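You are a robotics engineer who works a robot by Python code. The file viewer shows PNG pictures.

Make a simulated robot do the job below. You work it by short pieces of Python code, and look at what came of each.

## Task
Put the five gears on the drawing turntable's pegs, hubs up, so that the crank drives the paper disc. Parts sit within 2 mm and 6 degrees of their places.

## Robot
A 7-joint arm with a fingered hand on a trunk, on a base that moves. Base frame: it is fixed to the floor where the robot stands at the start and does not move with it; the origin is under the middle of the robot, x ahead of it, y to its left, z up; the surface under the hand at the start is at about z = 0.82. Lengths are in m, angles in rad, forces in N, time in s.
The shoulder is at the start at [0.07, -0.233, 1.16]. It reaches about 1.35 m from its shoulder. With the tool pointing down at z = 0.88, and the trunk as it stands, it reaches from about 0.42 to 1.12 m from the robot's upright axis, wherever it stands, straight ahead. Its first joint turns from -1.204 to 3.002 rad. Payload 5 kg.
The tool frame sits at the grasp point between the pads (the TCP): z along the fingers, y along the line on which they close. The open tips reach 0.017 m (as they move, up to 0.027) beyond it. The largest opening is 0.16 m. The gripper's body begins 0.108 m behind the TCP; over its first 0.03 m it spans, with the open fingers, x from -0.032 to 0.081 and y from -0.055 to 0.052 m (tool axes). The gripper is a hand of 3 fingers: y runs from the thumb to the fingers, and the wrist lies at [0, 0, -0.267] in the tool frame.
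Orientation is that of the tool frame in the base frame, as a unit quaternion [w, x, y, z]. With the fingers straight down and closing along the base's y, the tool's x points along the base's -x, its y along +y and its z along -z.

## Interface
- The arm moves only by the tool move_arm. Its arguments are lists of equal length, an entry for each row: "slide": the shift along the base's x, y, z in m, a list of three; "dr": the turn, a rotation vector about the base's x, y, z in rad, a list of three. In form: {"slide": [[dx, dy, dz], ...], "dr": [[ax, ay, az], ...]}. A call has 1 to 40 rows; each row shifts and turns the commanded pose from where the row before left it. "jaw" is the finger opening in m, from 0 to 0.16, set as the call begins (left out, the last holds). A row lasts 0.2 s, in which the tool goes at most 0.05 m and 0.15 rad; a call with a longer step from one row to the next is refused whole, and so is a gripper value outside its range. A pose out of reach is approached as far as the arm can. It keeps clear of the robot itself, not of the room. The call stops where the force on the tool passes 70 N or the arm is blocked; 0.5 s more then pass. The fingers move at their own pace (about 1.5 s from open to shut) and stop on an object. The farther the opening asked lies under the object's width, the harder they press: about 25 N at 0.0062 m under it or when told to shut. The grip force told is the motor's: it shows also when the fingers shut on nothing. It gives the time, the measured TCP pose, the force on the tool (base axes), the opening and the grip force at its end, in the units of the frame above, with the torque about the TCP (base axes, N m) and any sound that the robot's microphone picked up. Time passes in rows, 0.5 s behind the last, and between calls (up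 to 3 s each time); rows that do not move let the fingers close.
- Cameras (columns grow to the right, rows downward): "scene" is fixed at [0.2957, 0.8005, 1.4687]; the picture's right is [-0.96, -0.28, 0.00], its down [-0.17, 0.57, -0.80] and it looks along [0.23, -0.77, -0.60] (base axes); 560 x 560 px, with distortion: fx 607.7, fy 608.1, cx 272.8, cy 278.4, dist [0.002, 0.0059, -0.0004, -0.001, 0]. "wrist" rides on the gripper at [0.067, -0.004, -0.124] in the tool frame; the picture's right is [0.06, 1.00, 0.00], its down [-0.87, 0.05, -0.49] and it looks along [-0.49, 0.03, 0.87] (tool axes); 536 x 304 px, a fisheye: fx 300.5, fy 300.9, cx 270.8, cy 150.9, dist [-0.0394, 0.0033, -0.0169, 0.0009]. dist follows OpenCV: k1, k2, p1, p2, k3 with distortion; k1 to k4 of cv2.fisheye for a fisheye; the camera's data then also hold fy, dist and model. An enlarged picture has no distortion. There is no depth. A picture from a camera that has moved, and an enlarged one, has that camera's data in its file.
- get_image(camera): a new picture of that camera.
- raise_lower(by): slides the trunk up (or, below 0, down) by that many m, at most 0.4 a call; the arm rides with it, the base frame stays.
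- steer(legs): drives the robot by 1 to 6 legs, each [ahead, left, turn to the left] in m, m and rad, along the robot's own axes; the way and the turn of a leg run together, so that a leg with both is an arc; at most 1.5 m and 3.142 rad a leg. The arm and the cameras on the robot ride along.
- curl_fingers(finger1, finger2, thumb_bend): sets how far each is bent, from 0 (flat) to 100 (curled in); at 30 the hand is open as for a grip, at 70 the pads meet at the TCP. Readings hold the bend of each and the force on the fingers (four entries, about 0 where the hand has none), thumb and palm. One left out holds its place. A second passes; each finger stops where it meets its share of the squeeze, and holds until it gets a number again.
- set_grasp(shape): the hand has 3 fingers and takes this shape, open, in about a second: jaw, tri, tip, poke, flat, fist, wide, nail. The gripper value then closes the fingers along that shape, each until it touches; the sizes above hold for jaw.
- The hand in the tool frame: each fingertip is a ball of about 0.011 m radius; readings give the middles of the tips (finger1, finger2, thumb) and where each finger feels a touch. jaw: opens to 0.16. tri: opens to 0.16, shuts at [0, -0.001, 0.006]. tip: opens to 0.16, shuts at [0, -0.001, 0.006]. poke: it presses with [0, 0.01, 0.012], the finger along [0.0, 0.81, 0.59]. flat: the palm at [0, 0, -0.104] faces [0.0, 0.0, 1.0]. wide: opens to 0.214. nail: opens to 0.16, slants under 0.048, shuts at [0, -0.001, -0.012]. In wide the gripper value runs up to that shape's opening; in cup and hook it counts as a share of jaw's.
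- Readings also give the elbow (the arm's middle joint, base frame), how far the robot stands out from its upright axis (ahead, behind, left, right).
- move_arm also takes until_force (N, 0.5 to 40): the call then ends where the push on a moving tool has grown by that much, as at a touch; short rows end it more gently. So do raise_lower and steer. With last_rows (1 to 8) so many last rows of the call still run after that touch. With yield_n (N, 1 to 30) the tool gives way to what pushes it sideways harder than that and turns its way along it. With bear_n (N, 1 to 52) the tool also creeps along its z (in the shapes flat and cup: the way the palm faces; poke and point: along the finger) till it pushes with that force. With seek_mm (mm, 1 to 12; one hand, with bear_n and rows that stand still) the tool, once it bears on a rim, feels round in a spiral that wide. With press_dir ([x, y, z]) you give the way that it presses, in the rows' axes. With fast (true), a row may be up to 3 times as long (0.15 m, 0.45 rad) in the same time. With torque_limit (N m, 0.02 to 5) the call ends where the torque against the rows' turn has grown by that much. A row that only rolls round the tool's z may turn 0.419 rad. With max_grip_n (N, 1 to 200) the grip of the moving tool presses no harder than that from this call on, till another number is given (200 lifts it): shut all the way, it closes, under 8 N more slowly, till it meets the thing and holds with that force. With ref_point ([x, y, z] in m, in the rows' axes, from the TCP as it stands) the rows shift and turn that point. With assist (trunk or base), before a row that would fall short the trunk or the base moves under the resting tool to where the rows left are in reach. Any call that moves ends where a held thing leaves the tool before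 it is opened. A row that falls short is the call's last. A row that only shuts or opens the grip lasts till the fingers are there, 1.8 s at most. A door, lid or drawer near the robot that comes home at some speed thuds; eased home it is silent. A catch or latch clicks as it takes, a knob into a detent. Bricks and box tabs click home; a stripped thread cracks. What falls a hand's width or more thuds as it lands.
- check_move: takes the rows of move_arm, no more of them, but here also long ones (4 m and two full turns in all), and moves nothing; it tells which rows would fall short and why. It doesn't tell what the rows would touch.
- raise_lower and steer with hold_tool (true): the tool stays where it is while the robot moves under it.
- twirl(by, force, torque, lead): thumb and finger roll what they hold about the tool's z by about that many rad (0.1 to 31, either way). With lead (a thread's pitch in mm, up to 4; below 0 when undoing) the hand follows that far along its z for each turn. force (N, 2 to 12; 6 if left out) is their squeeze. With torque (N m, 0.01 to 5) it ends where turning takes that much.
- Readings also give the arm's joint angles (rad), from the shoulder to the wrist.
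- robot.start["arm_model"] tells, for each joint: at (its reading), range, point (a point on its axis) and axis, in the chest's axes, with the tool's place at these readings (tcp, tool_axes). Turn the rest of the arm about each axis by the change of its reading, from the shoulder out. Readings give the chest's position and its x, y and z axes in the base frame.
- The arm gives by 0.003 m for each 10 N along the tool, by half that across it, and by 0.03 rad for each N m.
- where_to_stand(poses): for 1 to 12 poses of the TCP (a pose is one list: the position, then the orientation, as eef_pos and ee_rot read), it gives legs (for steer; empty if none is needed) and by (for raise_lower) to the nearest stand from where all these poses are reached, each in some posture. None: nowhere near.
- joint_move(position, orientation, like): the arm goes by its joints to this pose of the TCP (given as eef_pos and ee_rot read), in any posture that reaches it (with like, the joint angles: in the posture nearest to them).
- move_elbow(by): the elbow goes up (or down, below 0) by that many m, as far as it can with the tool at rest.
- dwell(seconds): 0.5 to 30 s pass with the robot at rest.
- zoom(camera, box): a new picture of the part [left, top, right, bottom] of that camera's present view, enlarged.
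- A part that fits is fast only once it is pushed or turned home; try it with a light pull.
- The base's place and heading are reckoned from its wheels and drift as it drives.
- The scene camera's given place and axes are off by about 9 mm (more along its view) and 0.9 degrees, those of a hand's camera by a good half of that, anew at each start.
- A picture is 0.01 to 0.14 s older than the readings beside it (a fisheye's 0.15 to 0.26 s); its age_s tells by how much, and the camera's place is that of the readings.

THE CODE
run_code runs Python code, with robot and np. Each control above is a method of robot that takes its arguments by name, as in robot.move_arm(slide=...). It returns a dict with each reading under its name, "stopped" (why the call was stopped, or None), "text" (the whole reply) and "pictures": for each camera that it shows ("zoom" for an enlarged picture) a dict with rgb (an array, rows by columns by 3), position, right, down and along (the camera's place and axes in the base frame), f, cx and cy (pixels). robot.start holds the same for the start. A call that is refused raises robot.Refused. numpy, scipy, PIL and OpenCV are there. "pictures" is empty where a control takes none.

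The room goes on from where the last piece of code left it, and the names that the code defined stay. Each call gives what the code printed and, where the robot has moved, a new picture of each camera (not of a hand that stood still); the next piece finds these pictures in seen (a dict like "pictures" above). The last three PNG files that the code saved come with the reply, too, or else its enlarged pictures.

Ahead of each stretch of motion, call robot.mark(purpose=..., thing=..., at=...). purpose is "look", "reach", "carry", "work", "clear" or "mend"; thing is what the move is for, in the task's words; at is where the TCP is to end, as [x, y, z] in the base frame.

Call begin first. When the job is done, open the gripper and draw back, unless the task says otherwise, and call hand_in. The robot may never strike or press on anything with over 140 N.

Request:
begin()

```text
The code runs in /workdir/runs/start0.
time: 0.0
eef_pos: [0.6456, 0.251, 1.0884]
ee_rot: [-0.001, 0.0, 1.0, 0.0]
wrist_force: [-0.2, 0.4, -0.1]
wrist_torque: [0.0, -0.03, 0.01]
width: 0.1598
gripper_force: 0.0
shape: jaw
bend: [30.0, 30.0, 30.0]
finger forces: [0.1, 0.1, 0.0, 0.0, 0.0, 0.0]
fingertips: [[0.0154, 0.0893, 0.0066], [-0.015, 0.0899, 0.0077], [-0.0001, -0.0921, 0.0053]]
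joint angles: [2.136, -0.044, -1.667, 1.55, -1.461, 0.564, 1.597]
elbow: [0.5432, -0.1734, 1.4571]
trunk travel left (down, up): [-0.55, 0.39]
robot x, y, heading: [-0.0026, 0.0035, -0.003]
stands out: [0.7, 0.28, 0.354, 0.306]
chest position: [0.0056, -0.0011, 1.1609]
chest axes: [[1.0, 0.0, -0.0045], [0.0, 1.0, 0.0007], [0.0045, -0.0007, 1.0]]
at 0 s; pictures: scene, wrist
```

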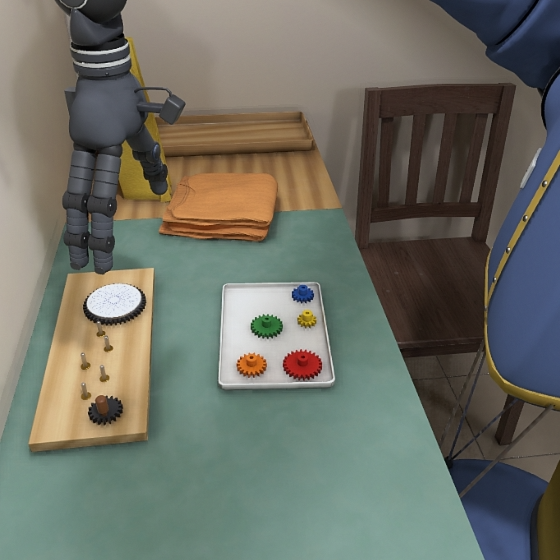

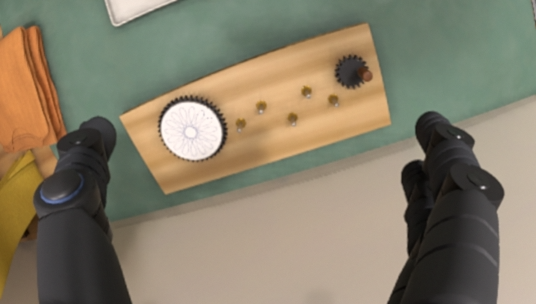

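```python
import cv2
from PIL import Image
print({k:(v if k not in('pictures',) else None) for k,v in robot.start.items() if k!='text'})
for c,p in robot.start['pictures'].items():
    print(c,{k:v for k,v in p.items() if k!='rgb'})
Z={}
def zoom(cam,box,name):
    r=robot.zoom(camera=cam,box=box); p=r['pictures']['zoom']; Z[name]=p
    Image.fromarray(p['rgb']).save(name+'.png'); print(name,p['rgb'].shape,{k:v for k,v in p.items() if k!='rgb'}); return p
zoom('scene',[210,270,345,405],'s_tray');
zoom('scene',[20,260,190,460],'s_board');
zoom('wrist',[140,10,400,190],'w_board');
```

```text
{'stopped': None, 'time': 0.0, 'eef_pos': [0.6456, 0.251, 1.0884], 'ee_rot': [-0.001, 0.0, 1.0, 0.0], 'wrist_force': [-0.2, 0.4, -0.1], 'wrist_torque': [0.0, -0.03, 0.01], 'width': 0.1598, 'gripper_force': 0.0, 'shape': 'jaw', 'bend': [30.0, 30.0, 30.0], 'finger forces': [0.1, 0.1, 0.0, 0.0, 0.0, 0.0], 'fingertips': [[0.0154, 0.0893, 0.0066], [-0.015, 0.0899, 0.0077], [-0.0001, -0.0921, 0.0053]], 'joint angles': [2.136, -0.044, -1.667, 1.55, -1.461, 0.564, 1.597], 'elbow': [0.5432, -0.1734, 1.4571], 'trunk travel left (down, up)': [-0.55, 0.39], 'robot x, y, heading': [-0.0026, 0.0035, -0.003], 'stands out': [0.7, 0.28, 0.354, 0.306], 'chest position': [0.0056, -0.0011, 1.1609], 'chest axes': [[1.0, 0.0, -0.0045], [0.0, 1.0, 0.0007], [0.0045, -0.0007, 1.0]], 'pictures': None, 'arm_model': {'at': [2.13628, -0.04328, -1.66749, 1.55003, -1.46067, 0.56374, 1.59715], 'range': [[-1.15192, 2.96706], [-0.40143, 2.56563], [-2.56563, 2.56563], [0.03491, 2.51327], [-1.46608, 1.46608], [-2.00713, 2.00713], [-3.00197, 3.00197]], 'point': [[0.0648, -0.1444, 0.0009], [0.0648, -0.2324, 0.001], [0.2065, -0.225, 0.0918], [0.5378, -0.1703, 0.2997], [0.5836, 0.2526, 0.2803], [0.6345, 0.2538, 0.201], [0.635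, 0.2537, 0.146]], 'axis': [[0.0, -1.0, 0.0007], [0.5395, -0.0006, -0.842], [0.8412, 0.0437, 0.539], [-0.5405, 0.097, 0.8357], [0.8407, 0.0231, 0.5411], [-0.0264, 0.9996, -0.0016], [0.0079, -0.0014, -1.0]], 'slides': [False, False, False, False, False, False, False], 'tcp': [0.6366, 0.2534, -0.0657], 'tool_axes': [[-1.0, -0.0001, -0.0079], [-0.0001, 1.0, -0.0014], [0.0079, -0.0014, -1.0]]}}
scene {'position': array([0.2957, 0.8005, 1.4687]), 'right': array([-0.9598, -0.2807,  0.    ]), 'down': array([-0.1674,  0.5726, -0.8026]), 'along': array([ 0.2253, -0.7703, -0.5965]), 'f': 607.7, 'cx': 272.8, 'cy': 278.4, 'fy': 608.1, 'dist': array([ 0.002 ,  0.0059, -0.0004, -0.001 ,  0.    ]), 'model': 'radial', 'age_s': 0.018}
wrist {'position': array([0.5793, 0.2473, 1.2119]), 'right': array([-6.26e-02,  9.98e-01, -9.00e-04]), 'down': array([0.8694, 0.0549, 0.4909]), 'along': array([ 0.4901,  0.03  , -0.8712]), 'f': 300.5, 'cx': 270.8, 'cy': 150.9, 'fy': 300.9, 'dist': array([-0.0394,  0.0033, -0.0169,  0.0009]), 'model': 'fisheye', 'age_s': 0.197}
s_tray (560, 560, 3) {'position': array([0.2957, 0.8005, 1.4687]), 'right': array([-0.9598, -0.2807,  0.    ]), 'down': array([-0.1674,  0.5726, -0.8026]), 'along': array([ 0.2253, -0.7703, -0.5965]), 'f': 2520.2, 'cx': 260.3, 'cy': 34.8, 'age_s': 0.018}
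s_board (560, 560, 3) {'position': array([0.2957, 0.8005, 1.4687]), 'right': array([-0.9598, -0.2807,  0.    ]), 'down': array([-0.1674,  0.5726, -0.8026]), 'along': array([ 0.2253, -0.7703, -0.5965]), 'f': 1703.2, 'cx': 749.5, 'cy': 51.4, 'age_s': 0.018}
w_board (536, 536, 3) {'position': array([0.5793, 0.2473, 1.2119]), 'right': array([-6.26e-02,  9.98e-01, -9.00e-04]), 'down': array([0.8694, 0.0549, 0.4909]), 'along': array([ 0.4901,  0.03  , -0.8712]), 'f': 520.9, 'cx': 269.6, 'cy': 376.3, 'age_s': 0.197}
at 0 s; pictures: s_tray.png, s_board.png, w_board.png
```

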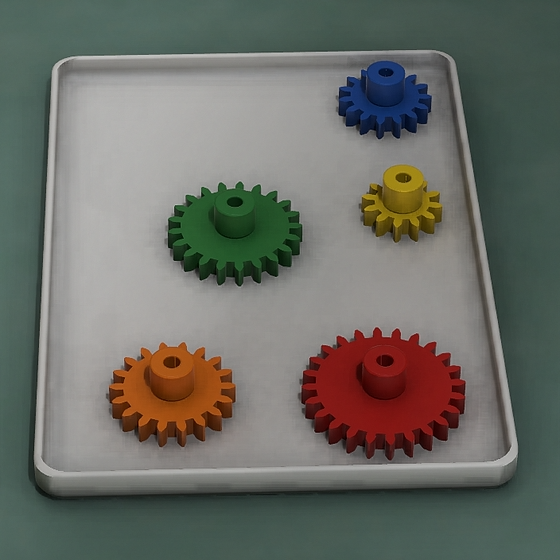

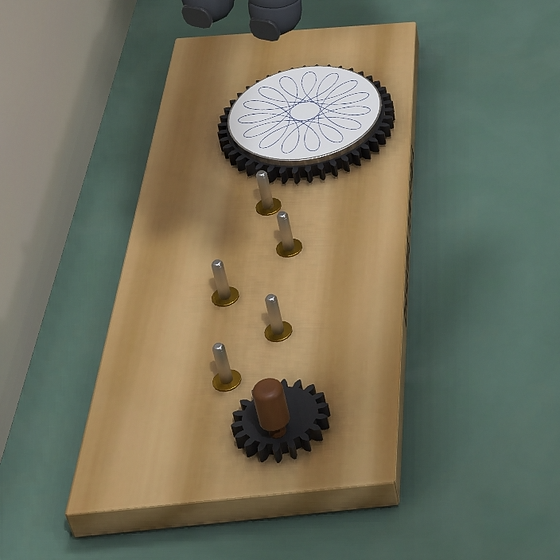

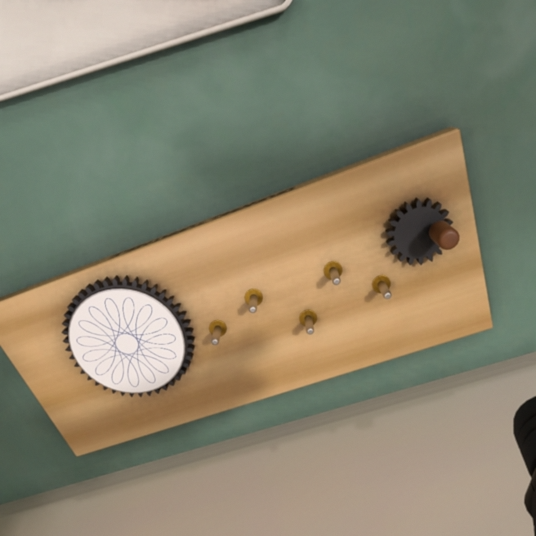

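```python
zoom('scene',[60,310,150,400],'s_pegs');
zoom('scene',[60,345,150,435],'s_pegs2');
zoom('scene',[70,265,160,355],'s_disc');
```

```text
s_pegs (560, 560, 3) {'position': array([0.2957, 0.8005, 1.4687]), 'right': array([-0.9598, -0.2807,  0.    ]), 'down': array([-0.1674,  0.5726, -0.8026]), 'along': array([ 0.2253, -0.7703, -0.5965]), 'f': 3786.0, 'cx': 1324.2, 'cy': -197.0, 'age_s': 0.018}
s_pegs2 (560, 560, 3) {'position': array([0.2957, 0.8005, 1.4687]), 'right': array([-0.9598, -0.2807,  0.    ]), 'down': array([-0.1674,  0.5726, -0.8026]), 'along': array([ 0.2253, -0.7703, -0.5965]), 'f': 3782.5, 'cx': 1323.0, 'cy': -414.0, 'age_s': 0.018}
s_disc (560, 560, 3) {'position': array([0.2957, 0.8005, 1.4687]), 'right': array([-0.9598, -0.2807,  0.    ]), 'down': array([-0.1674,  0.5726, -0.8026]), 'along': array([ 0.2253, -0.7703, -0.5965]), 'f': 3786.0, 'cx': 1261.8, 'cy': 83.3, 'age_s': 0.018}
at 0 s; pictures: s_pegs.png, s_pegs2.png, s_disc.png
```

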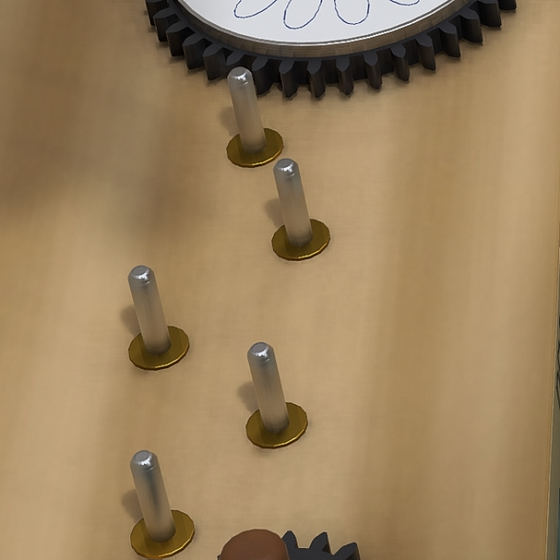

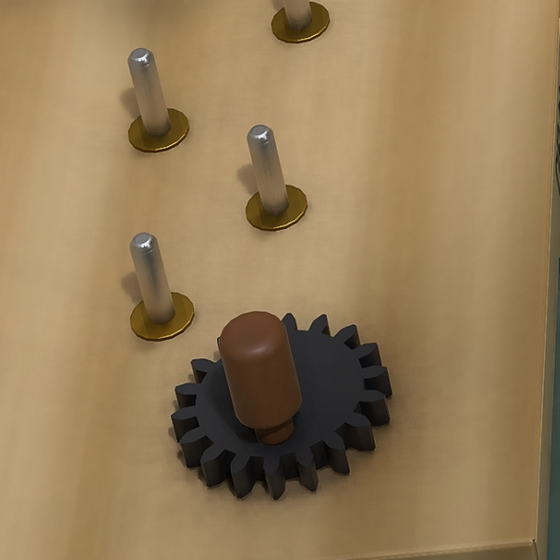

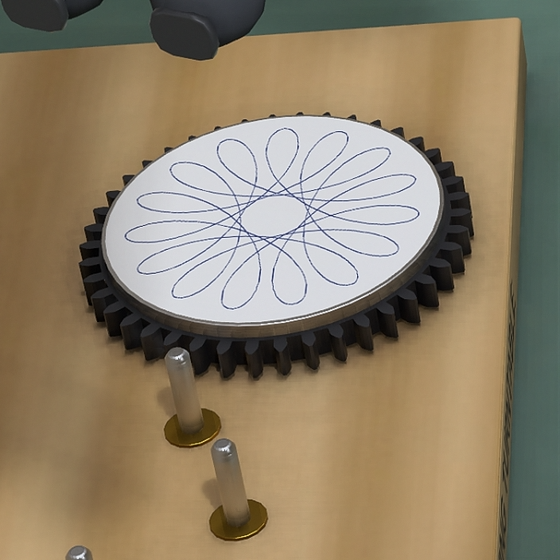

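```python
zoom('scene',[245,275,335,365],'s_g1');
zoom('scene',[232,305,327,400],'s_g2');
zoom('wrist',[225,55,365,145],'w_pegs');
```

```text
s_g1 (560, 560, 3) {'position': array([0.2957, 0.8005, 1.4687]), 'right': array([-0.9598, -0.2807,  0.    ]), 'down': array([-0.1674,  0.5726, -0.8026]), 'along': array([ 0.2253, -0.7703, -0.5965]), 'f': 3779.1, 'cx': 173.0, 'cy': 21.1, 'age_s': 0.018}
s_g2 (560, 560, 3) {'position': array([0.2957, 0.8005, 1.4687]), 'right': array([-0.9598, -0.2807,  0.    ]), 'down': array([-0.1674,  0.5726, -0.8026]), 'along': array([ 0.2253, -0.7703, -0.5965]), 'f': 3580.0, 'cx': 240.2, 'cy': -156.6, 'age_s': 0.018}
w_pegs (536, 536, 3) {'position': array([0.5793, 0.2473, 1.2119]), 'right': array([-6.26e-02,  9.98e-01, -9.00e-04]), 'down': array([0.8694, 0.0549, 0.4909]), 'along': array([ 0.4901,  0.03  , -0.8712]), 'f': 1073.7, 'cx': 171.5, 'cy': 463.7, 'age_s': 0.197}
at 0 s; pictures: s_g1.png, s_g2.png, w_pegs.png
```

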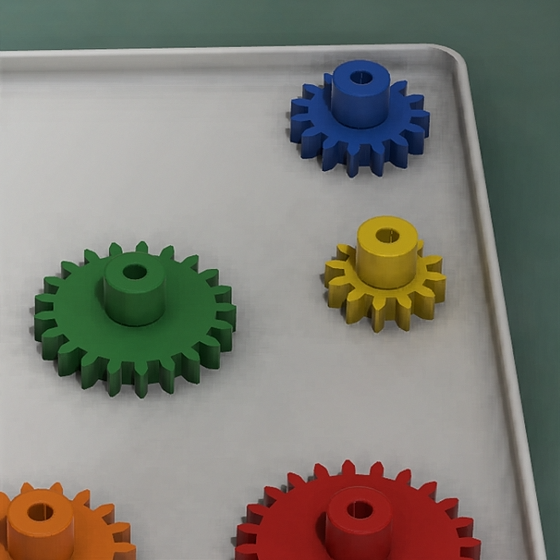

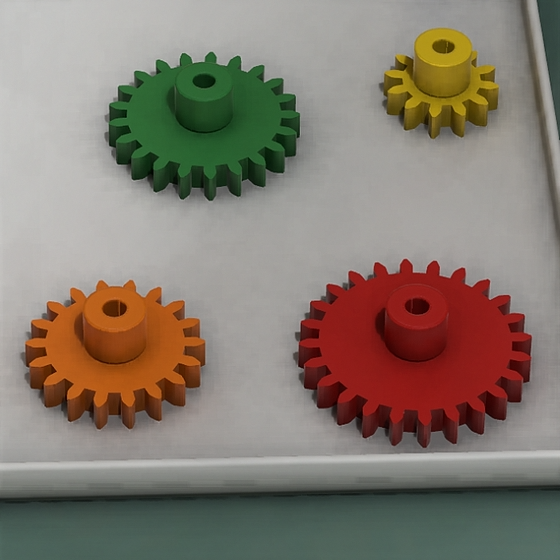

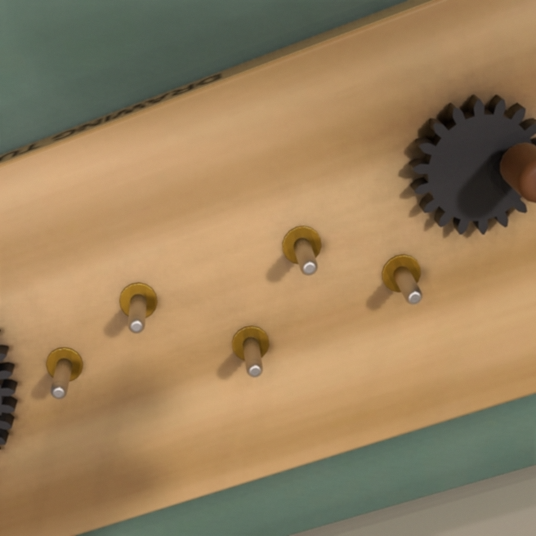

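```python
np.set_printoptions(precision=4,suppress=True,linewidth=150)
def ray(p,u,v):
    d=np.array(p['along'])+(u-p['cx'])/p['f']*np.array(p['right'])+(v-p['cy'])/p.get('fy',p['f'])*np.array(p['down'])
    return np.array(p['position']),d/np.linalg.norm(d)
def onz(p,u,v,z):
    o,d=ray(p,u,v); return o+d*(z-o[2])/d[2]
def tri(rays):
    A=np.zeros((3,3));b=np.zeros(3)
    for o,d in rays:
        M=np.eye(3)-np.outer(d,d);A+=M;b+=M@o
    x=np.linalg.solve(A,b)
    return x,[np.linalg.norm(np.cross(x-o,d)) for o,d in rays]
def proj(p,X):
    X=np.asarray(X,float)-np.array(p['position']);z=X@np.array(p['along'])
    return np.stack([p['cx']+p['f']*(X@np.array(p['right']))/z,p['cy']+p.get('fy',p['f'])*(X@np.array(p['down']))/z],-1)
s_top=[(239.5,74),(286,165),(140,272),(260,349),(144,457)]
s_base=[(255,147),(301,239),(159,347),(277,424),(162.5,533)]
w_top=[(58.5,392.5),(136,326),(254.5,370),(309.5,267.5),(415,297)]
w_base=[(64,364),(138,300),(250.5,343),(301.5,244.5),(401.5,273)]
for a,b in list(zip(s_top,w_top))+list(zip(s_base,w_base)):
    print(tri([ray(Z['s_pegs'],*a),ray(Z['w_pegs'],*b)]))
```

```text
(array([0.7368, 0.218 , 0.8821]), [np.float64(0.002574931773728209), np.float64(0.0025749317737281748)])
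(array([0.7112, 0.243 , 0.8811]), [np.float64(0.0027616567349815348), np.float64(0.0027616567349816696)])
(array([0.7249, 0.2836, 0.8809]), [np.float64(0.002452122367872984), np.float64(0.002452122367872982)])
(array([0.688 , 0.2975, 0.8803]), [np.float64(0.0028369475359837516), np.float64(0.0028369475359836904)])
(array([0.6957, 0.333 , 0.8802]), [np.float64(0.002870766337008543), np.float64(0.002870766337008875)])
(array([0.737 , 0.2178, 0.8585]), [np.float64(0.0023735105142458648), np.float64(0.002373510514245821)])
(array([0.7113, 0.243 , 0.8576]), [np.float64(0.0025239833157879306), np.float64(0.0025239833157881058)])
(array([0.725 , 0.2838, 0.8575]), [np.float64(0.002498265882172325), np.float64(0.0024982658821721747)])
(array([0.6881, 0.2974, 0.8568]), [np.float64(0.002721211933159619), np.float64(0.002721211933159756)])
(array([0.696 , 0.333 , 0.8566]), [np.float64(0.0027319349631159747), np.float64(0.0027319349631159083)])
at 0 s; pictures: none, as the robot has not moved
```

```python
def rect(p,cx,cy,z,half,n=500):
    xs=cx+np.linspace(-half,half,n); ys=cy+np.linspace(half,-half,n)
    X,Y=np.meshgrid(xs,ys); P=np.stack([X,Y,np.full_like(X,z)],-1)
    uv=proj(p,P).astype(np.float32)
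    return cv2.remap(p['rgb'],uv[...,0],uv[...,1],cv2.INTER_CUBIC)
zt=0.835
gpx={'blue':('s_g1',360,116),'yellow':('s_g1',385,274),'green':('s_g1',135,311),'orange':('s_g2',115,343),'red':('s_g2',415,343)}
ims=[]
for g,(n,u,v) in gpx.items():
    c=onz(Z[n],u,v,zt);print(g,c)
    ims.append(rect(Z[n],c[0],c[1],zt,0.04,400))
c=onz(Z['s_pegs2'],281,395,0.855);print(c)
ims.append(rect(Z['s_pegs2'],c[0],c[1],0.855,0.04,400))
Image.fromarray(np.vstack([np.hstack(ims[:3]),np.hstack(ims[3:])])).save('r.png')
```

```text
blue [0.4741 0.0094 0.835 ]
yellow [0.4519 0.0718 0.835 ]
green [0.5096 0.1037 0.835 ]
orange [0.5063 0.1918 0.835 ]
red [0.4344 0.1707 0.835 ]
[0.6583 0.3447 0.855 ]
at 0 s; pictures: r.png
```

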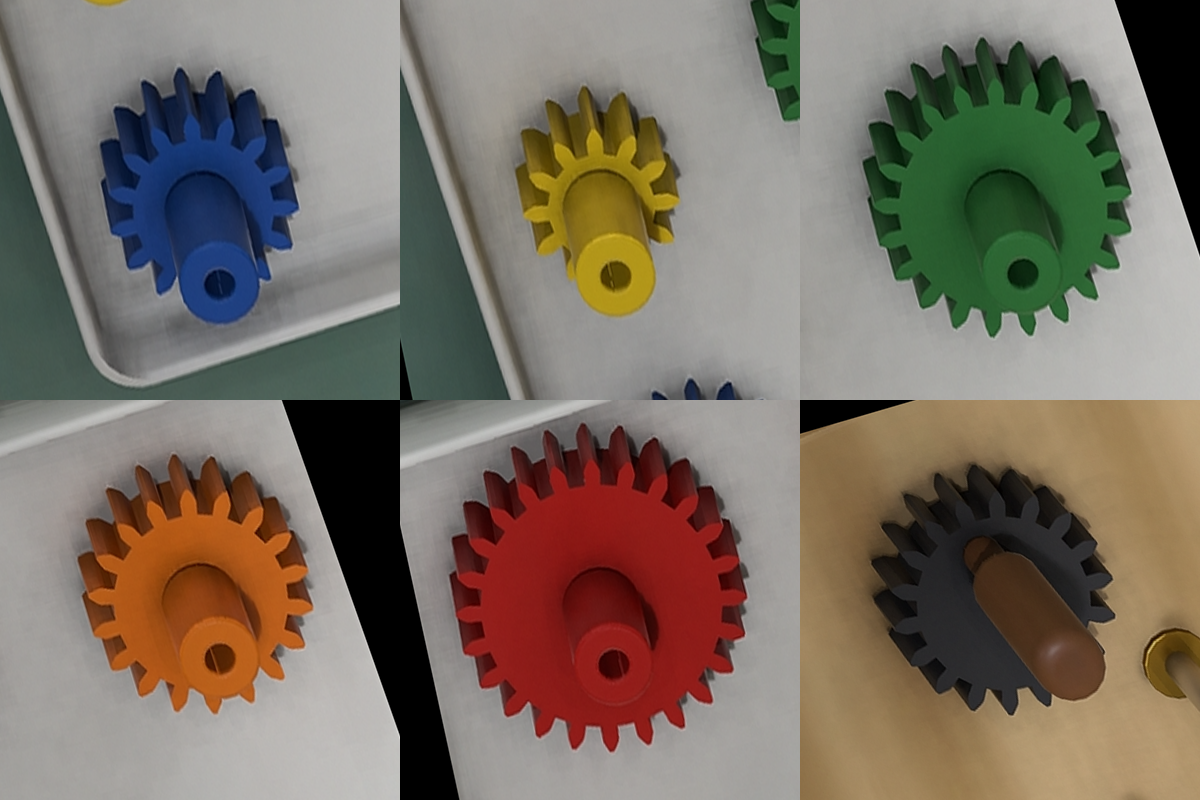

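```python
zoom('scene',[45,185,140,280],'s_f');
zoom('scene',[115,125,205,215],'s_th');
zoom('wrist',[370,90,536,256],'w_f');
```

```text
s_f (560, 560, 3) {'position': array([0.2957, 0.8005, 1.4687]), 'right': array([-0.9598, -0.2807,  0.    ]), 'down': array([-0.1674,  0.5726, -0.8026]), 'along': array([ 0.2253, -0.7703, -0.5965]), 'f': 3586.2, 'cx': 1342.5, 'cy': 550.2, 'age_s': 0.018}
s_th (560, 560, 3) {'position': array([0.2957, 0.8005, 1.4687]), 'right': array([-0.9598, -0.2807,  0.    ]), 'down': array([-0.1674,  0.5726, -0.8026]), 'along': array([ 0.2253, -0.7703, -0.5965]), 'f': 3786.0, 'cx': 981.8, 'cy': 954.2, 'age_s': 0.018}
w_f (536, 536, 3) {'position': array([0.5793, 0.2473, 1.2119]), 'right': array([-0.0626,  0.998 , -0.0009]), 'down': array([0.8694, 0.0549, 0.4909]), 'along': array([ 0.4901,  0.03  , -0.8712]), 'f': 483.6, 'cx': -167.1, 'cy': 203.8, 'age_s': 0.197}
at 0 s; pictures: s_f.png, s_th.png, w_f.png
```

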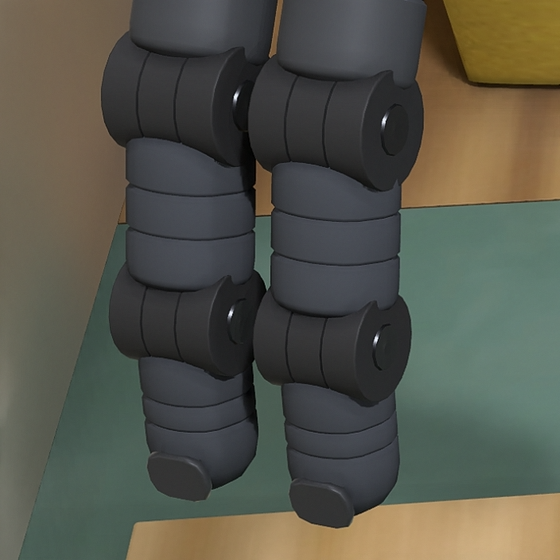

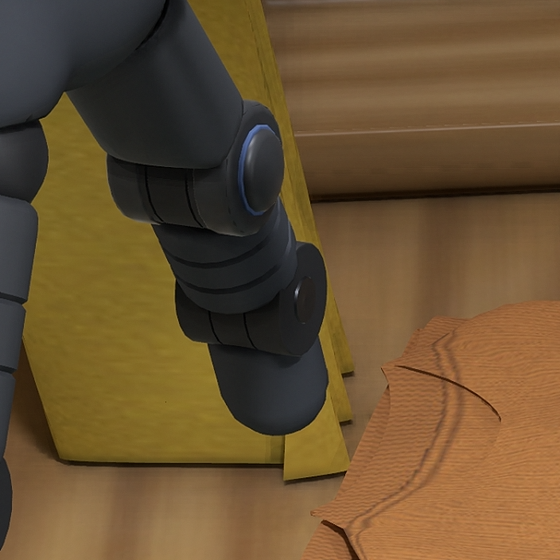

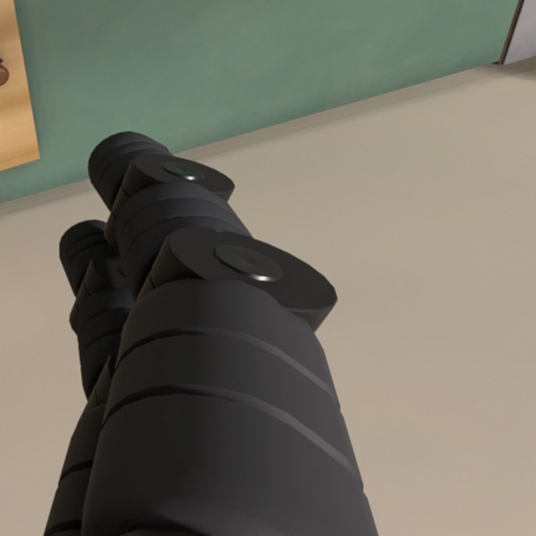

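```python
from scipy.spatial.transform import Rotation as Rot
def Rq(q): return Rot.from_quat([q[1],q[2],q[3],q[0]]).as_matrix()
st=robot.start
R0=Rq(st['ee_rot']);t0=np.array(st['eef_pos'])
tips=np.array([[0.015,0.091,0.006],[-0.015,0.091,0.006],[0,-0.092,0.005]])
tw=tips@R0.T+t0
def drawballs(p,pts,r=0.011):
    im=p['rgb'].copy()
    for X in pts:
        d=X-p['position'];L=np.linalg.norm(d);d=d/L
        a=np.cross(d,[0.3,0.2,1]);a/=np.linalg.norm(a);b=np.cross(d,a)
        th=np.linspace(0,2*np.pi,60)
        uv=proj(p,X+r*(np.outer(np.cos(th),a)+np.outer(np.sin(th),b)))
        cv2.polylines(im,[(uv*16).astype(np.int32)],True,(255,0,0),1,cv2.LINE_AA,4)
    return im
zoom('wrist',[40,90,150,200],'w_th');
zoom('wrist',[380,90,490,200],'w_f2');
Image.fromarray(np.hstack([drawballs(Z['s_f'],tw),drawballs(Z['s_th'],tw)])).save('a.png')
Image.fromarray(np.hstack([drawballs(Z['w_th'],tw),drawballs(Z['w_f2'],tw)])).save('b.png')
zoom('scene',[270,330,350,410],'s_rim');
```

```text
w_th (536, 536, 3) {'position': array([0.5793, 0.2473, 1.2119]), 'right': array([-0.0626,  0.998 , -0.0009]), 'down': array([0.8694, 0.0549, 0.4909]), 'along': array([ 0.4901,  0.03  , -0.8712]), 'f': 885.2, 'cx': 915.0, 'cy': 292.1, 'age_s': 0.197}
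w_f2 (536, 536, 3) {'position': array([0.5793, 0.2473, 1.2119]), 'right': array([-0.0626,  0.998 , -0.0009]), 'down': array([0.8694, 0.0549, 0.4909]), 'along': array([ 0.4901,  0.03  , -0.8712]), 'f': 947.2, 'cx': -362.5, 'cy': 292.7, 'age_s': 0.197}
s_rim (560, 560, 3) {'position': array([0.2957, 0.8005, 1.4687]), 'right': array([-0.9598, -0.2807,  0.    ]), 'down': array([-0.1674,  0.5726, -0.8026]), 'along': array([ 0.2253, -0.7703, -0.5965]), 'f': 4252.0, 'cx': 19.4, 'cy': -360.8, 'age_s': 0.018}
at 0 s; pictures: a.png, b.png, s_rim.png
```

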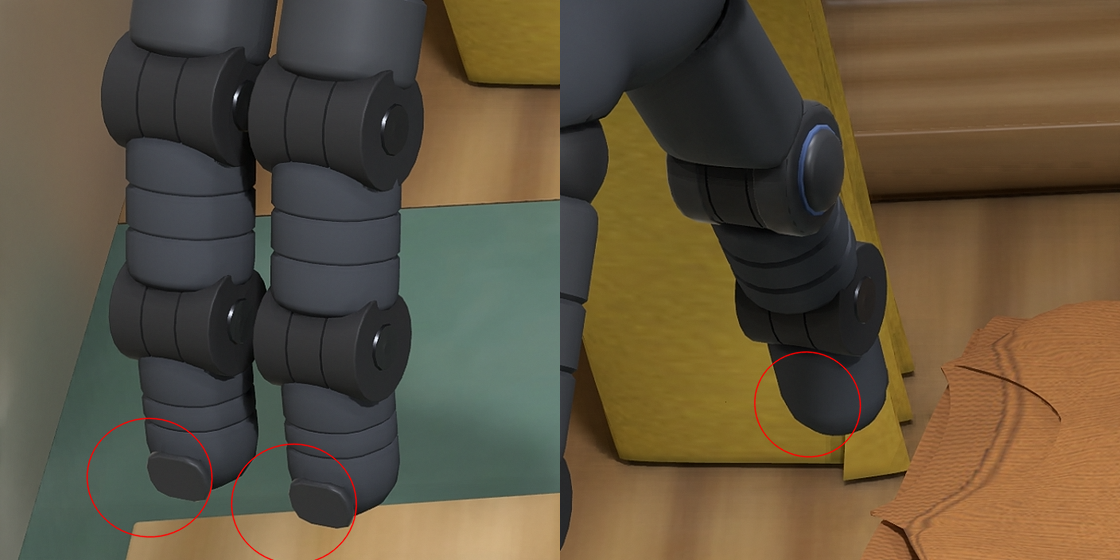

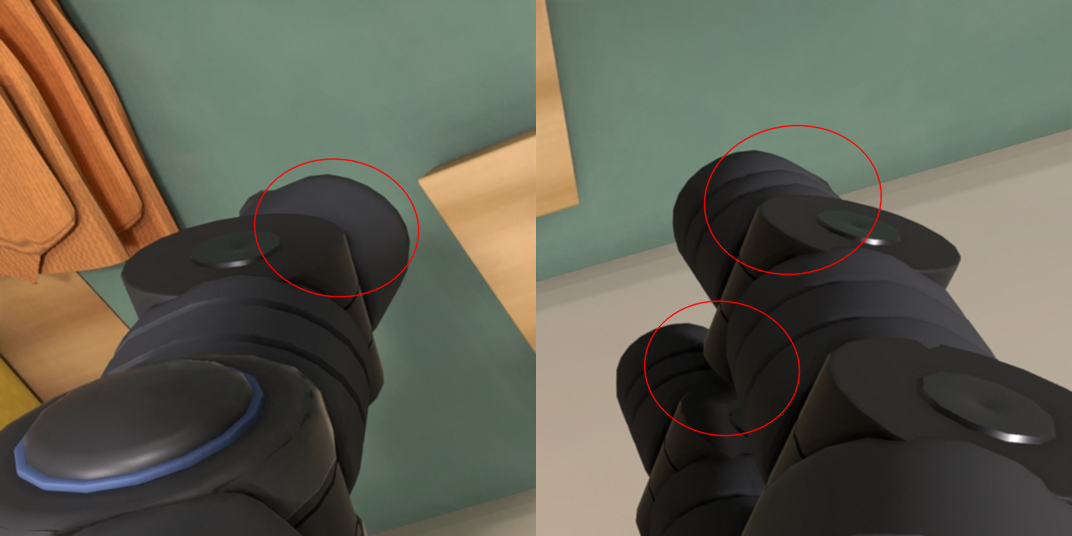

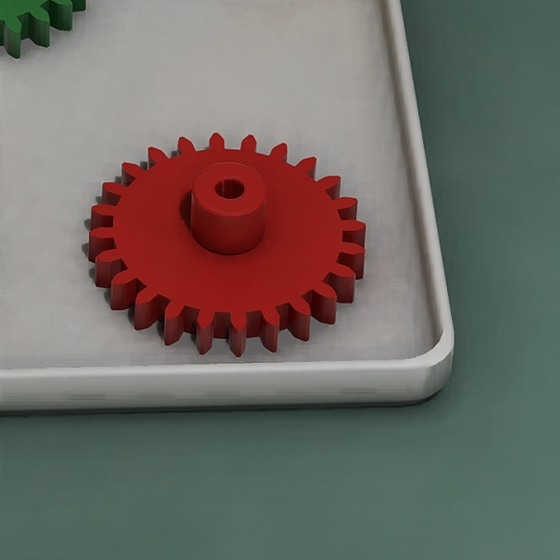

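```python
from scipy.optimize import least_squares
zoom('scene',[265,328,340,403],'s_red');
zoom('wrist',[320,40,385,105],'w_crank');
zoom('wrist',[150,88,240,172],'w_disc');
c=onz(Z['s_g2'],415,343,0.835)
Image.fromarray(rect(Z['s_red'],c[0],c[1],0.835,0.035,1000)).save('r.png')
Image.fromarray(np.hstack([Z['w_crank']['rgb'],Z['w_disc']['rgb']])).save('a.png')
import os
for n in ['s_red','w_crank','w_disc']: os.remove(n+'.png')
```

```text
s_red (560, 560, 3) {'position': array([0.2957, 0.8005, 1.4687]), 'right': array([-0.9598, -0.2807,  0.    ]), 'down': array([-0.1674,  0.5726, -0.8026]), 'along': array([ 0.2253, -0.7703, -0.5965]), 'f': 4535.8, 'cx': 58.1, 'cy': -369.8, 'age_s': 0.018}
w_crank (536, 536, 3) {'position': array([0.5793, 0.2473, 1.2119]), 'right': array([-0.0626,  0.998 , -0.0009]), 'down': array([0.8694, 0.0549, 0.4909]), 'along': array([ 0.4901,  0.03  , -0.8712]), 'f': 1999.5, 'cx': -325.0, 'cy': 836.2, 'age_s': 0.197}
w_disc (536, 536, 3) {'position': array([0.5793, 0.2473, 1.2119]), 'right': array([-0.0626,  0.998 , -0.0009]), 'down': array([0.8694, 0.0549, 0.4909]), 'along': array([ 0.4901,  0.03  , -0.8712]), 'f': 1609.9, 'cx': 701.9, 'cy': 390.0, 'age_s': 0.197}
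at 0 s; pictures: r.png, a.png
```

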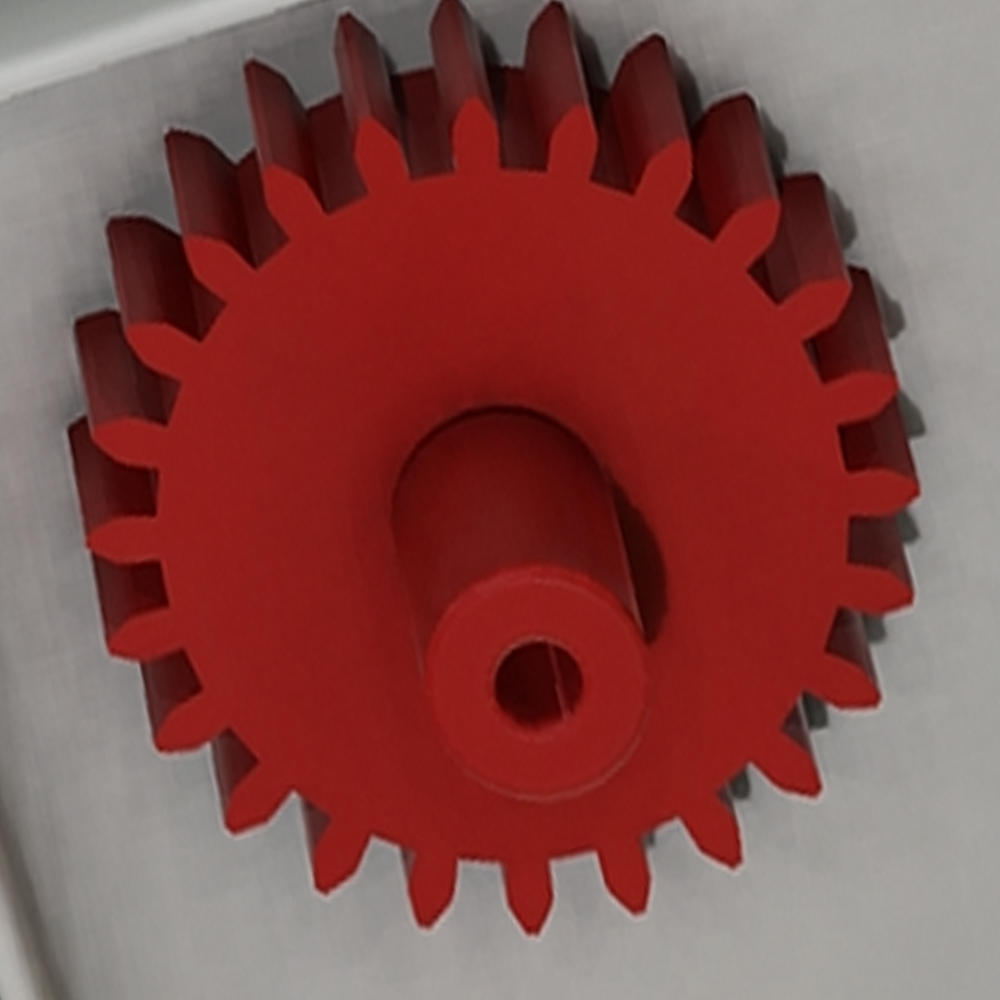

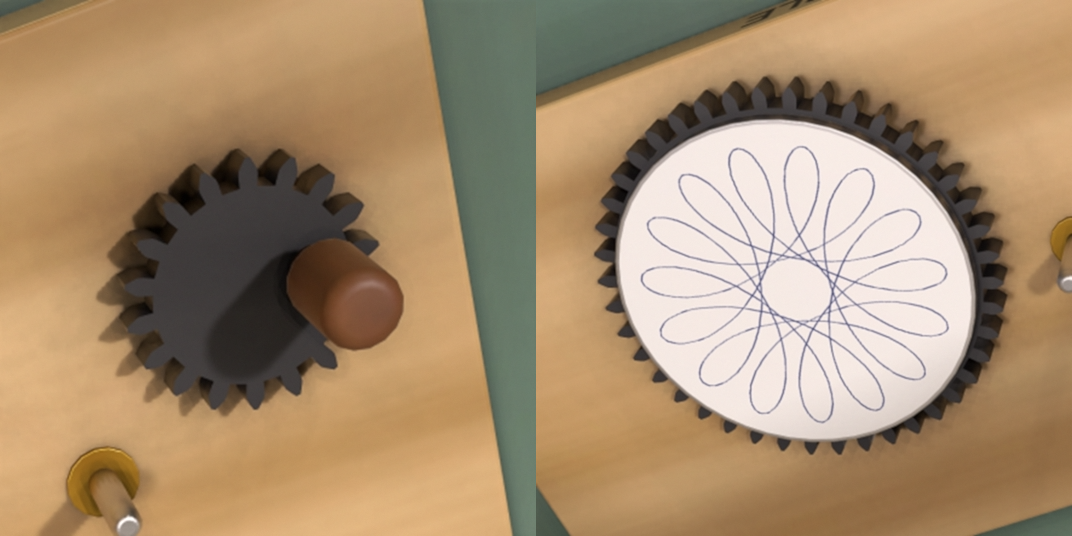

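```python
from scipy.optimize import minimize
from scipy.ndimage import map_coordinates, gaussian_filter
M=0.00225
def zoom(cam,box,name,save=False):
    r=robot.zoom(camera=cam,box=box); p=r['pictures']['zoom']; p['cam']=cam; Z[name]=p
    if save: Image.fromarray(p['rgb']).save(name+'.png')
    return p
for n in Z: Z[n]['cam']='scene' if n[0]=='s' else 'wrist'
PROF=np.array([[-2.81,1.55],[-1.7,1.62],[-0.7,1.66],[0,1.55],[1.1,1.02],[2.25,0.3]])*1e-3
def gear_outline(N,m=M,dense=True):
    rp=N*m/2;pts=[]
    for k in range(N):
        a=2*np.pi*k/N;c,s=np.cos(a),np.sin(a)
        loc=[(np.sqrt((rp+d)**2-w*w),-w) for d,w in PROF]+[(np.sqrt((rp+d)**2-w*w),w) for d,w in PROF[::-1]]
        pts+=[(c*x-s*y,s*x+c*y) for x,y in loc]
    return np.array(pts)
def densify(P,step=0.0004):
    out=[];nor=[]
    for a,b in zip(P,np.roll(P,-1,0)):
        L=np.linalg.norm(b-a);n=max(1,int(round(L/step)));t=(b-a)/L
        for i in range(n): out.append(a+(b-a)*(i+.5)/n);nor.append([t[1],-t[0]])
    return np.array(out),np.array(nor)
def circ(r,n=72):
    th=np.arange(n)*2*np.pi/n; U=np.stack([np.cos(th),np.sin(th)],1); return r*U,U
def place2(P,c,ph=0,R=None):
    cs,sn=np.cos(ph),np.sin(ph)
    Q=np.stack([cs*P[:,0]-sn*P[:,1],sn*P[:,0]+cs*P[:,1],np.zeros(len(P))],1)
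    if R is not None: Q=Q@R.T
    return Q+np.asarray(c)
def smooth(p,s):
    k=('sm',s)
    if k not in p: p[k]=np.stack([gaussian_filter(p['rgb'][...,i].astype(float),s) for i in range(3)],-1)
    return p[k]
def samp(im,uv): return np.stack([map_coordinates(im[...,i],[uv[:,1],uv[:,0]],order=1,mode='nearest') for i in range(3)],1)
def edgescore(p,A,B,s):
    a=proj(p,A);b=proj(p,B);n=b-a;n/=np.linalg.norm(n,axis=1,keepdims=True)+1e-12
    im=smooth(p,s);d=samp(im,a+n*s)-samp(im,a-n*s)
    return np.sqrt(np.linalg.norm(d,axis=1)+1)
def fit_shape(p,P,Nn,c0,ph0=None,N=None,free_depth=True,mask=None,sig=(2.5,1.2),R=None):
    c0=np.array(c0,float);o=np.array(p['position']);d=(c0-o);L=np.linalg.norm(d);d/=L
    e1=np.cross(d,p['down']);e1/=np.linalg.norm(e1);e2=np.cross(d,e1)
    def cen(x): return c0+1e-3*(x[0]*e1+x[1]*e2)+(x[2]*L*0.02*d if free_depth else 0)
    def f(x,s):
        c=cen(x);ph=x[3]*0.04 if N else 0
        A=place2(P,c,ph,R);B=place2(P+Nn*2e-4,c,ph,R);e=edgescore(p,A,B,s)
        if mask is not None: e=e*mask(A)
        return -e.mean()
    x=np.zeros(4)
    if N:
        if ph0 is None:
            phs=np.linspace(0,2*np.pi/N,16,endpoint=False)/0.04
            x=np.array(min([[i,j,0,h] for h in phs for i in(-1,-.5,0,.5,1) for j in(-1,-.5,0,.5,1)],key=lambda x:f(x,sig[0])))
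        else: x[3]=ph0/0.04
    for s in sig:
        r=minimize(f,x,args=(s,),method='Nelder-Mead',options=dict(initial_simplex=np.vstack([x,x+np.eye(4)*0.3]),xatol=3e-3,fatol=1e-4));x=r.x
    return cen(x),(x[3]*0.04)%(2*np.pi/N) if N else 0,-r.fun
GO={N:densify(gear_outline(N)) for N in(12,15,18,21,24,36,38,40,42)}
def draw(im,p,A,col=(255,255,0),closed=True):
    cv2.polylines(im,[(proj(p,A)*16).astype(np.int32)],closed,col,1,cv2.LINE_AA,4)
NT=dict(yellow=12,blue=15,orange=18,green=21,red=24,crank=18)
G0={}
ims={n:Z[n]['rgb'].copy() for n in['s_g1','s_g2','s_pegs2','w_crank']}
gpx={'blue':('s_g1',360,120),'yellow':('s_g1',385,278),'green':('s_g1',135,313),'orange':('s_g2',115,348),'red':('s_g2',415,348)}
for g,(n,u,v) in list(gpx.items())+[('crank',('s_pegs2',281,395)),('crank',('w_crank',252,288))]:
    N=NT[g];c,ph,sc=fit_shape(Z[n],*GO[N],onz(Z[n],u,v,0.832 if g!='crank' else 0.858),N=N)
    print(g,n,c,np.degrees(ph),sc);G0[g,n]=(c,ph);draw(ims[n],Z[n],place2(gear_outline(N),c,ph))
Image.fromarray(np.hstack([ims['s_g1'],ims['s_g2']])).save('a.png')
Image.fromarray(np.hstack([ims['s_pegs2'][:536],ims['w_crank']])).save('b.png')
```

```text
blue s_g1 [0.4725 0.0171 0.8427] 1.6547872488930744 5.917747947406605
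yellow s_g1 [0.4503 0.079  0.8426] 5.764894676253354 6.65516928934139
green s_g1 [0.508  0.1093 0.8416] 7.7615378937706305 7.187893673091925
orange s_g2 [0.5048 0.1962 0.84  ] 17.151192406271775 7.778691209286197
red s_g2 [0.4338 0.1736 0.8391] 3.939715337240899 7.534163398481176
crank s_pegs2 [0.6577 0.3457 0.8573] 13.597080011149783 5.49367505447474
crank w_crank [0.6613 0.3537 0.8579] 13.589979510670231 5.2677429003091465
at 0 s; pictures: a.png, b.png
```

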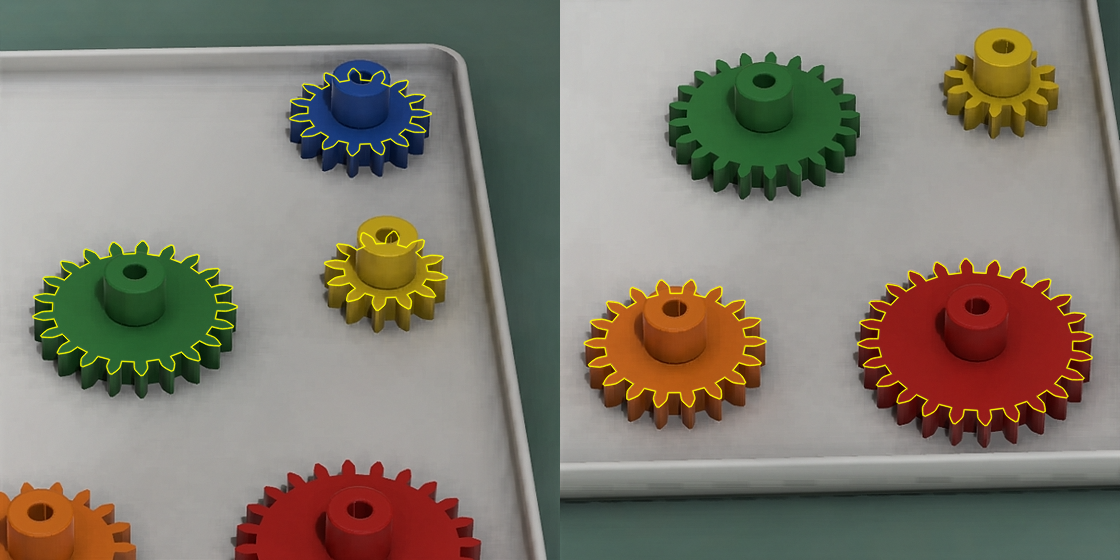

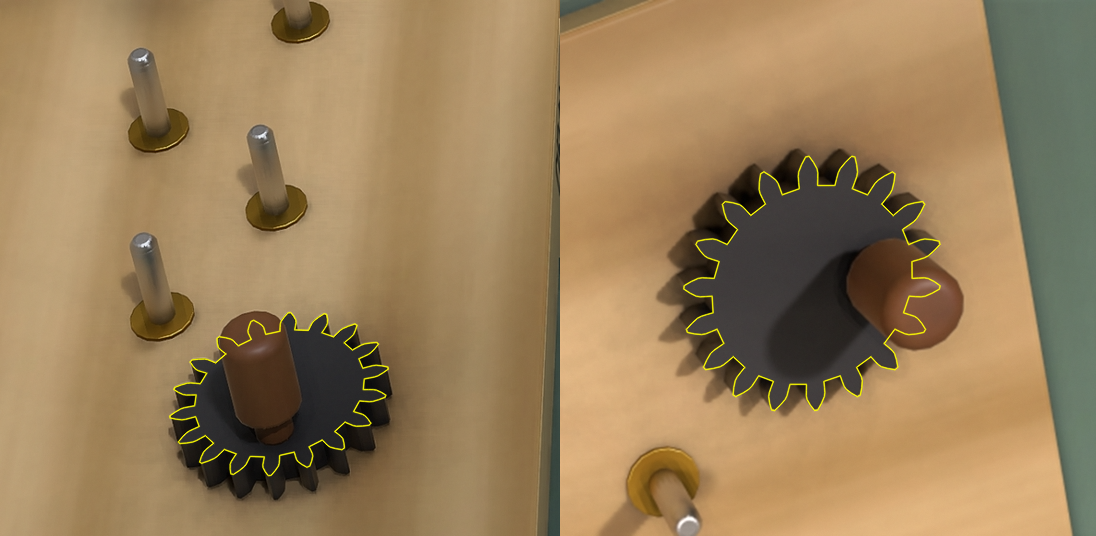

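```python
ims={n:Z[n]['rgb'].copy() for n in['s_pegs','w_pegs','s_disc','w_disc']}
for n,u,v in[('s_disc',277,236),('w_disc',267,270)]:
    res=[]
    for N in(36,38,40,42):
        p=Z[n];c0=onz(p,u,v,0.8578)
        c,ph,sc=fit_shape(p,*GO[N],c0,N=N);res.append((sc,N,c,ph));print(n,N,c,np.degrees(ph),sc)
    sc,N,c,ph=max(res,key=lambda r:r[0]);G0['disc',n]=(c,ph);draw(ims[n],p,place2(gear_outline(N),c,ph))
W0={}
for n,L in[('s_pegs',s_base),('w_pegs',w_base)]:
    for i,(u,v) in enumerate(L):
        p=Z[n];c,_,sc=fit_shape(p,*circ(0.00675),onz(p,u,v,0.85),sig=(1.5,1.0));W0[i,n]=c;print(n,i,c,sc)
        draw(ims[n],p,place2(circ(0.00675)[0],c))
Image.fromarray(np.hstack([ims['s_pegs'][:536],ims['w_pegs']])).save('a.png')
Image.fromarray(np.hstack([ims['s_disc'][:536],ims['w_disc']])).save('b.png')
```

```text
s_disc 36 [0.7686 0.1207 0.8347] 0.4207589691108614 3.2123292731912825
s_disc 38 [0.7455 0.1542 0.864 ] 6.031791591726491 3.5745639890347154
s_disc 40 [0.7465 0.1497 0.8627] 0.9093360616710991 3.878317355382072
s_disc 42 [0.7506 0.1452 0.8602] 7.71257348161568 5.076032864350468
w_disc 36 [0.751  0.1517 0.8577] 9.419739856184194 3.2122225291652096
w_disc 38 [0.7496 0.1522 0.8591] 9.267095477240295 3.618331738438161
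w_disc 40 [0.7525 0.1527 0.8662] 0.4075958231221205 5.61304751995568
w_disc 42 [0.7531 0.1524 0.8552] 7.770062074666369 4.402776935033055
s_pegs 0 [0.7218 0.2347 0.8757] 7.0564966144736845
s_pegs 1 [0.6972 0.2584 0.8743] 7.5250389767394505
s_pegs 2 [0.7098 0.299  0.8751] 7.021438767699554
s_pegs 3 [0.6743 0.3113 0.8734] 7.407713056936665
s_pegs 4 [0.6815 0.3465 0.8739] 6.446218758584115
w_pegs 0 [0.7369 0.2188 0.8642] 5.896056161423702
w_pegs 1 [0.7109 0.2437 0.8662] 6.262539222529676
w_pegs 2 [0.7244 0.2835 0.8652] 5.534377648382313
w_pegs 3 [0.6897 0.2976 0.8605] 6.729922037812753
w_pegs 4 [0.6967 0.3322 0.8627] 5.8498954695607335
at 0 s; pictures: a.png, b.png
```

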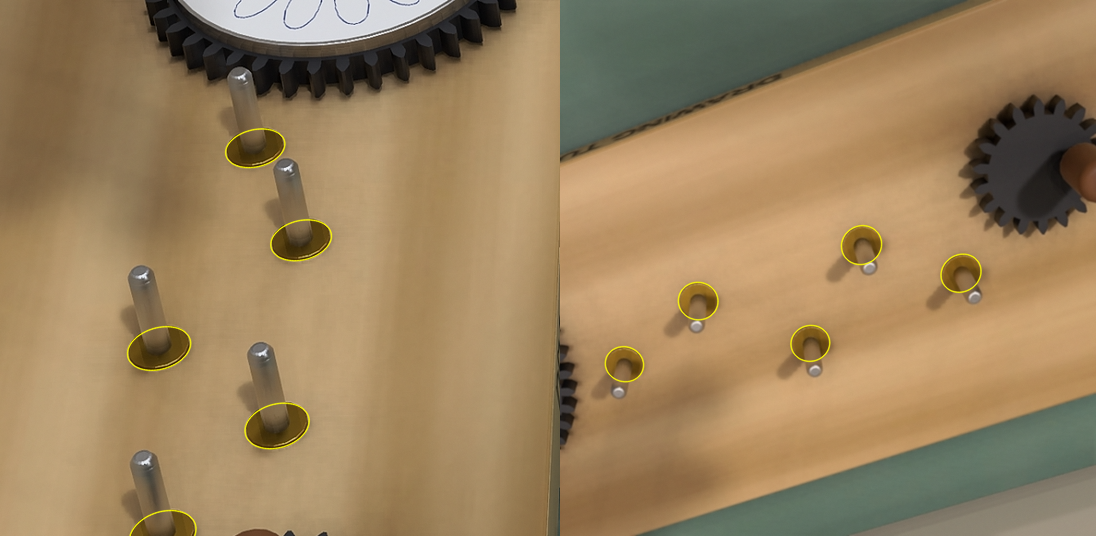

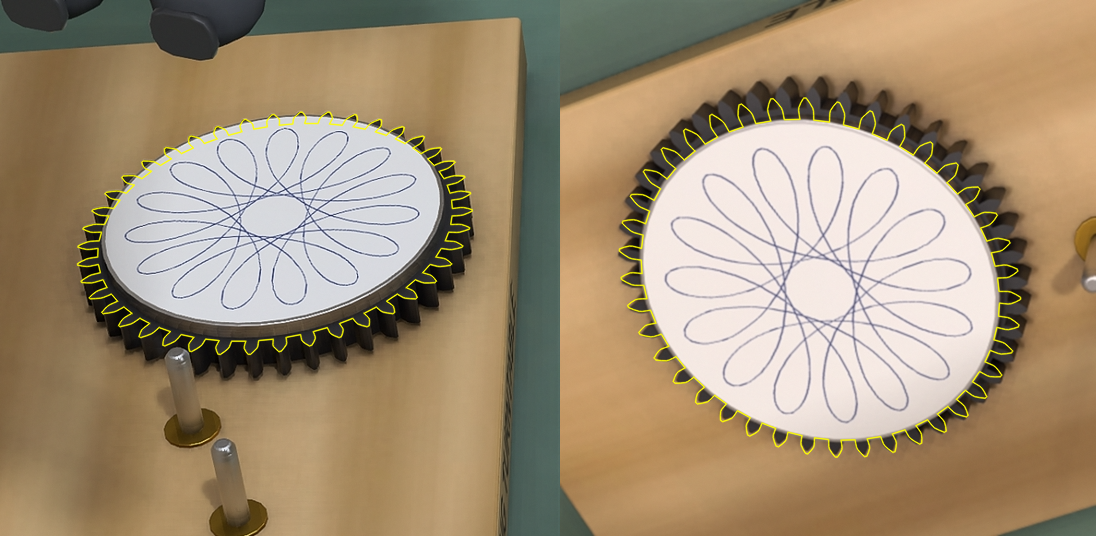

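```python
def teeth_only(N,lo=-1.5e-3):
    P,Nn=GO[N];k=np.linalg.norm(P,axis=1)>N*M/2+lo;return P[k],Nn[k]
def disc_mask(p,c):
    def f(A):
        o=np.array(p['position']);t=(c[2]+0.0045-A[:,2])/(o[2]-A[:,2]);B=A+(o-A)*t[:,None]
        return (np.linalg.norm(B[:,:2]-c[:2],axis=1)>0.0445).astype(float)
    return f
ims={n:Z[n]['rgb'].copy() for n in['s_disc','w_disc']}
for n,c0 in[('s_disc',[0.7506,0.1452,0.8602]),('w_disc',[0.7531,0.1524,0.8552])]:
    p=Z[n];c0=np.array(c0);c,ph,sc=fit_shape(p,*teeth_only(42),c0,ph0=np.radians(7.7),N=42,mask=disc_mask(p,c0),sig=(1.5,1.0))
    print(n,c,np.degrees(ph),sc);G0['disc',n]=(c,ph);draw(ims[n],p,place2(gear_outline(42),c,ph))
Image.fromarray(np.hstack([ims['s_disc'][:536],ims['w_disc']])).save('b.png')
NT['disc']=42
# fingertip outlines
def drawb(im,p,X,r=0.011):
    d=X-p['position'];d/=np.linalg.norm(d);a=np.cross(d,[0.3,0.2,1]);a/=np.linalg.norm(a);b=np.cross(d,a)
    th=np.linspace(0,2*np.pi,60);draw(im,p,X+r*(np.outer(np.cos(th),a)+np.outer(np.sin(th),b)),(255,0,0))
def fit_ball(p,pix,X0,r=0.011):
    ds=np.array([ray(p,*q)[1] for q in pix]);o=np.array(p['position']);L=np.linalg.norm(X0-o)
    def f(x):
        X=X0+x*1e-3;return np.r_[(np.linalg.norm(np.cross(X-o,ds),axis=1)-r)*1e3,0.3*(np.linalg.norm(X-o)-L)*1e3]
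    return X0+least_squares(f,np.zeros(3)).x*1e-3
B={}
B['w',2]=(Z['w_th'],fit_ball(Z['w_th'],[(272,187),(300,177),(328,175),(357,181),(384,198),(402,220),(409,243),(408,265)],tw[2]+[0.002,0,0]))
B['w',0]=(Z['w_f2'],fit_ball(Z['w_f2'],[(236,154),(214,151),(186,155),(160,170),(143,192),(137,215),(141,240)],tw[0]+[0.002,-0.003,0]))
B['w',1]=(Z['w_f2'],fit_ball(Z['w_f2'],[(156,323),(128,326),(103,339),(86,358),(80,381),(84,402)],tw[1]+[0.002,-0.003,0]))
B['s',2]=(Z['s_th'],fit_ball(Z['s_th'],[(220,395),(232,418),(250,430),(275,435),(300,429),(320,410),(328,385)],tw[2]+[-0.005,0,0.005]))
B['s',0]=(Z['s_f'],fit_ball(Z['s_f'],[(287,455),(290,477),(399,455),(396,477),(385,497),(365,511)],tw[0]+[-0.01,0,0.008]))
B['s',1]=(Z['s_f'],fit_ball(Z['s_f'],[(145,430),(147,450),(257,428),(254,451),(243,471),(222,485)],tw[1]+[-0.01,0,0.008]))
out=[]
for k,(p,X) in B.items():
    print(k,(X-tw[k[1]])*1e3);im=p['rgb'].copy();drawb(im,p,X);out.append(im[:536,:536])
Image.fromarray(np.vstack([np.hstack(out[:3]),np.hstack(out[3:])])).save('a.png')
```

```text
s_disc [0.7512 0.1443 0.8592] 7.662501056955331 3.918996920414319
w_disc [0.7527 0.1527 0.8561] 7.775487701453417 4.635403828059845
('w', 2) [ 2.2426 -1.3039  1.5932]
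('w', 0) [ 4.0798 -3.7397 -0.0884]
('w', 1) [ 4.0412 -3.846   0.6183]
('s', 2) [-6.2331 -0.7812  5.4746]
('s', 0) [-10.2855  -3.6476  11.4679]
('s', 1) [-10.8948  -3.9605  11.238 ]
at 0 s; pictures: b.png, a.png
```

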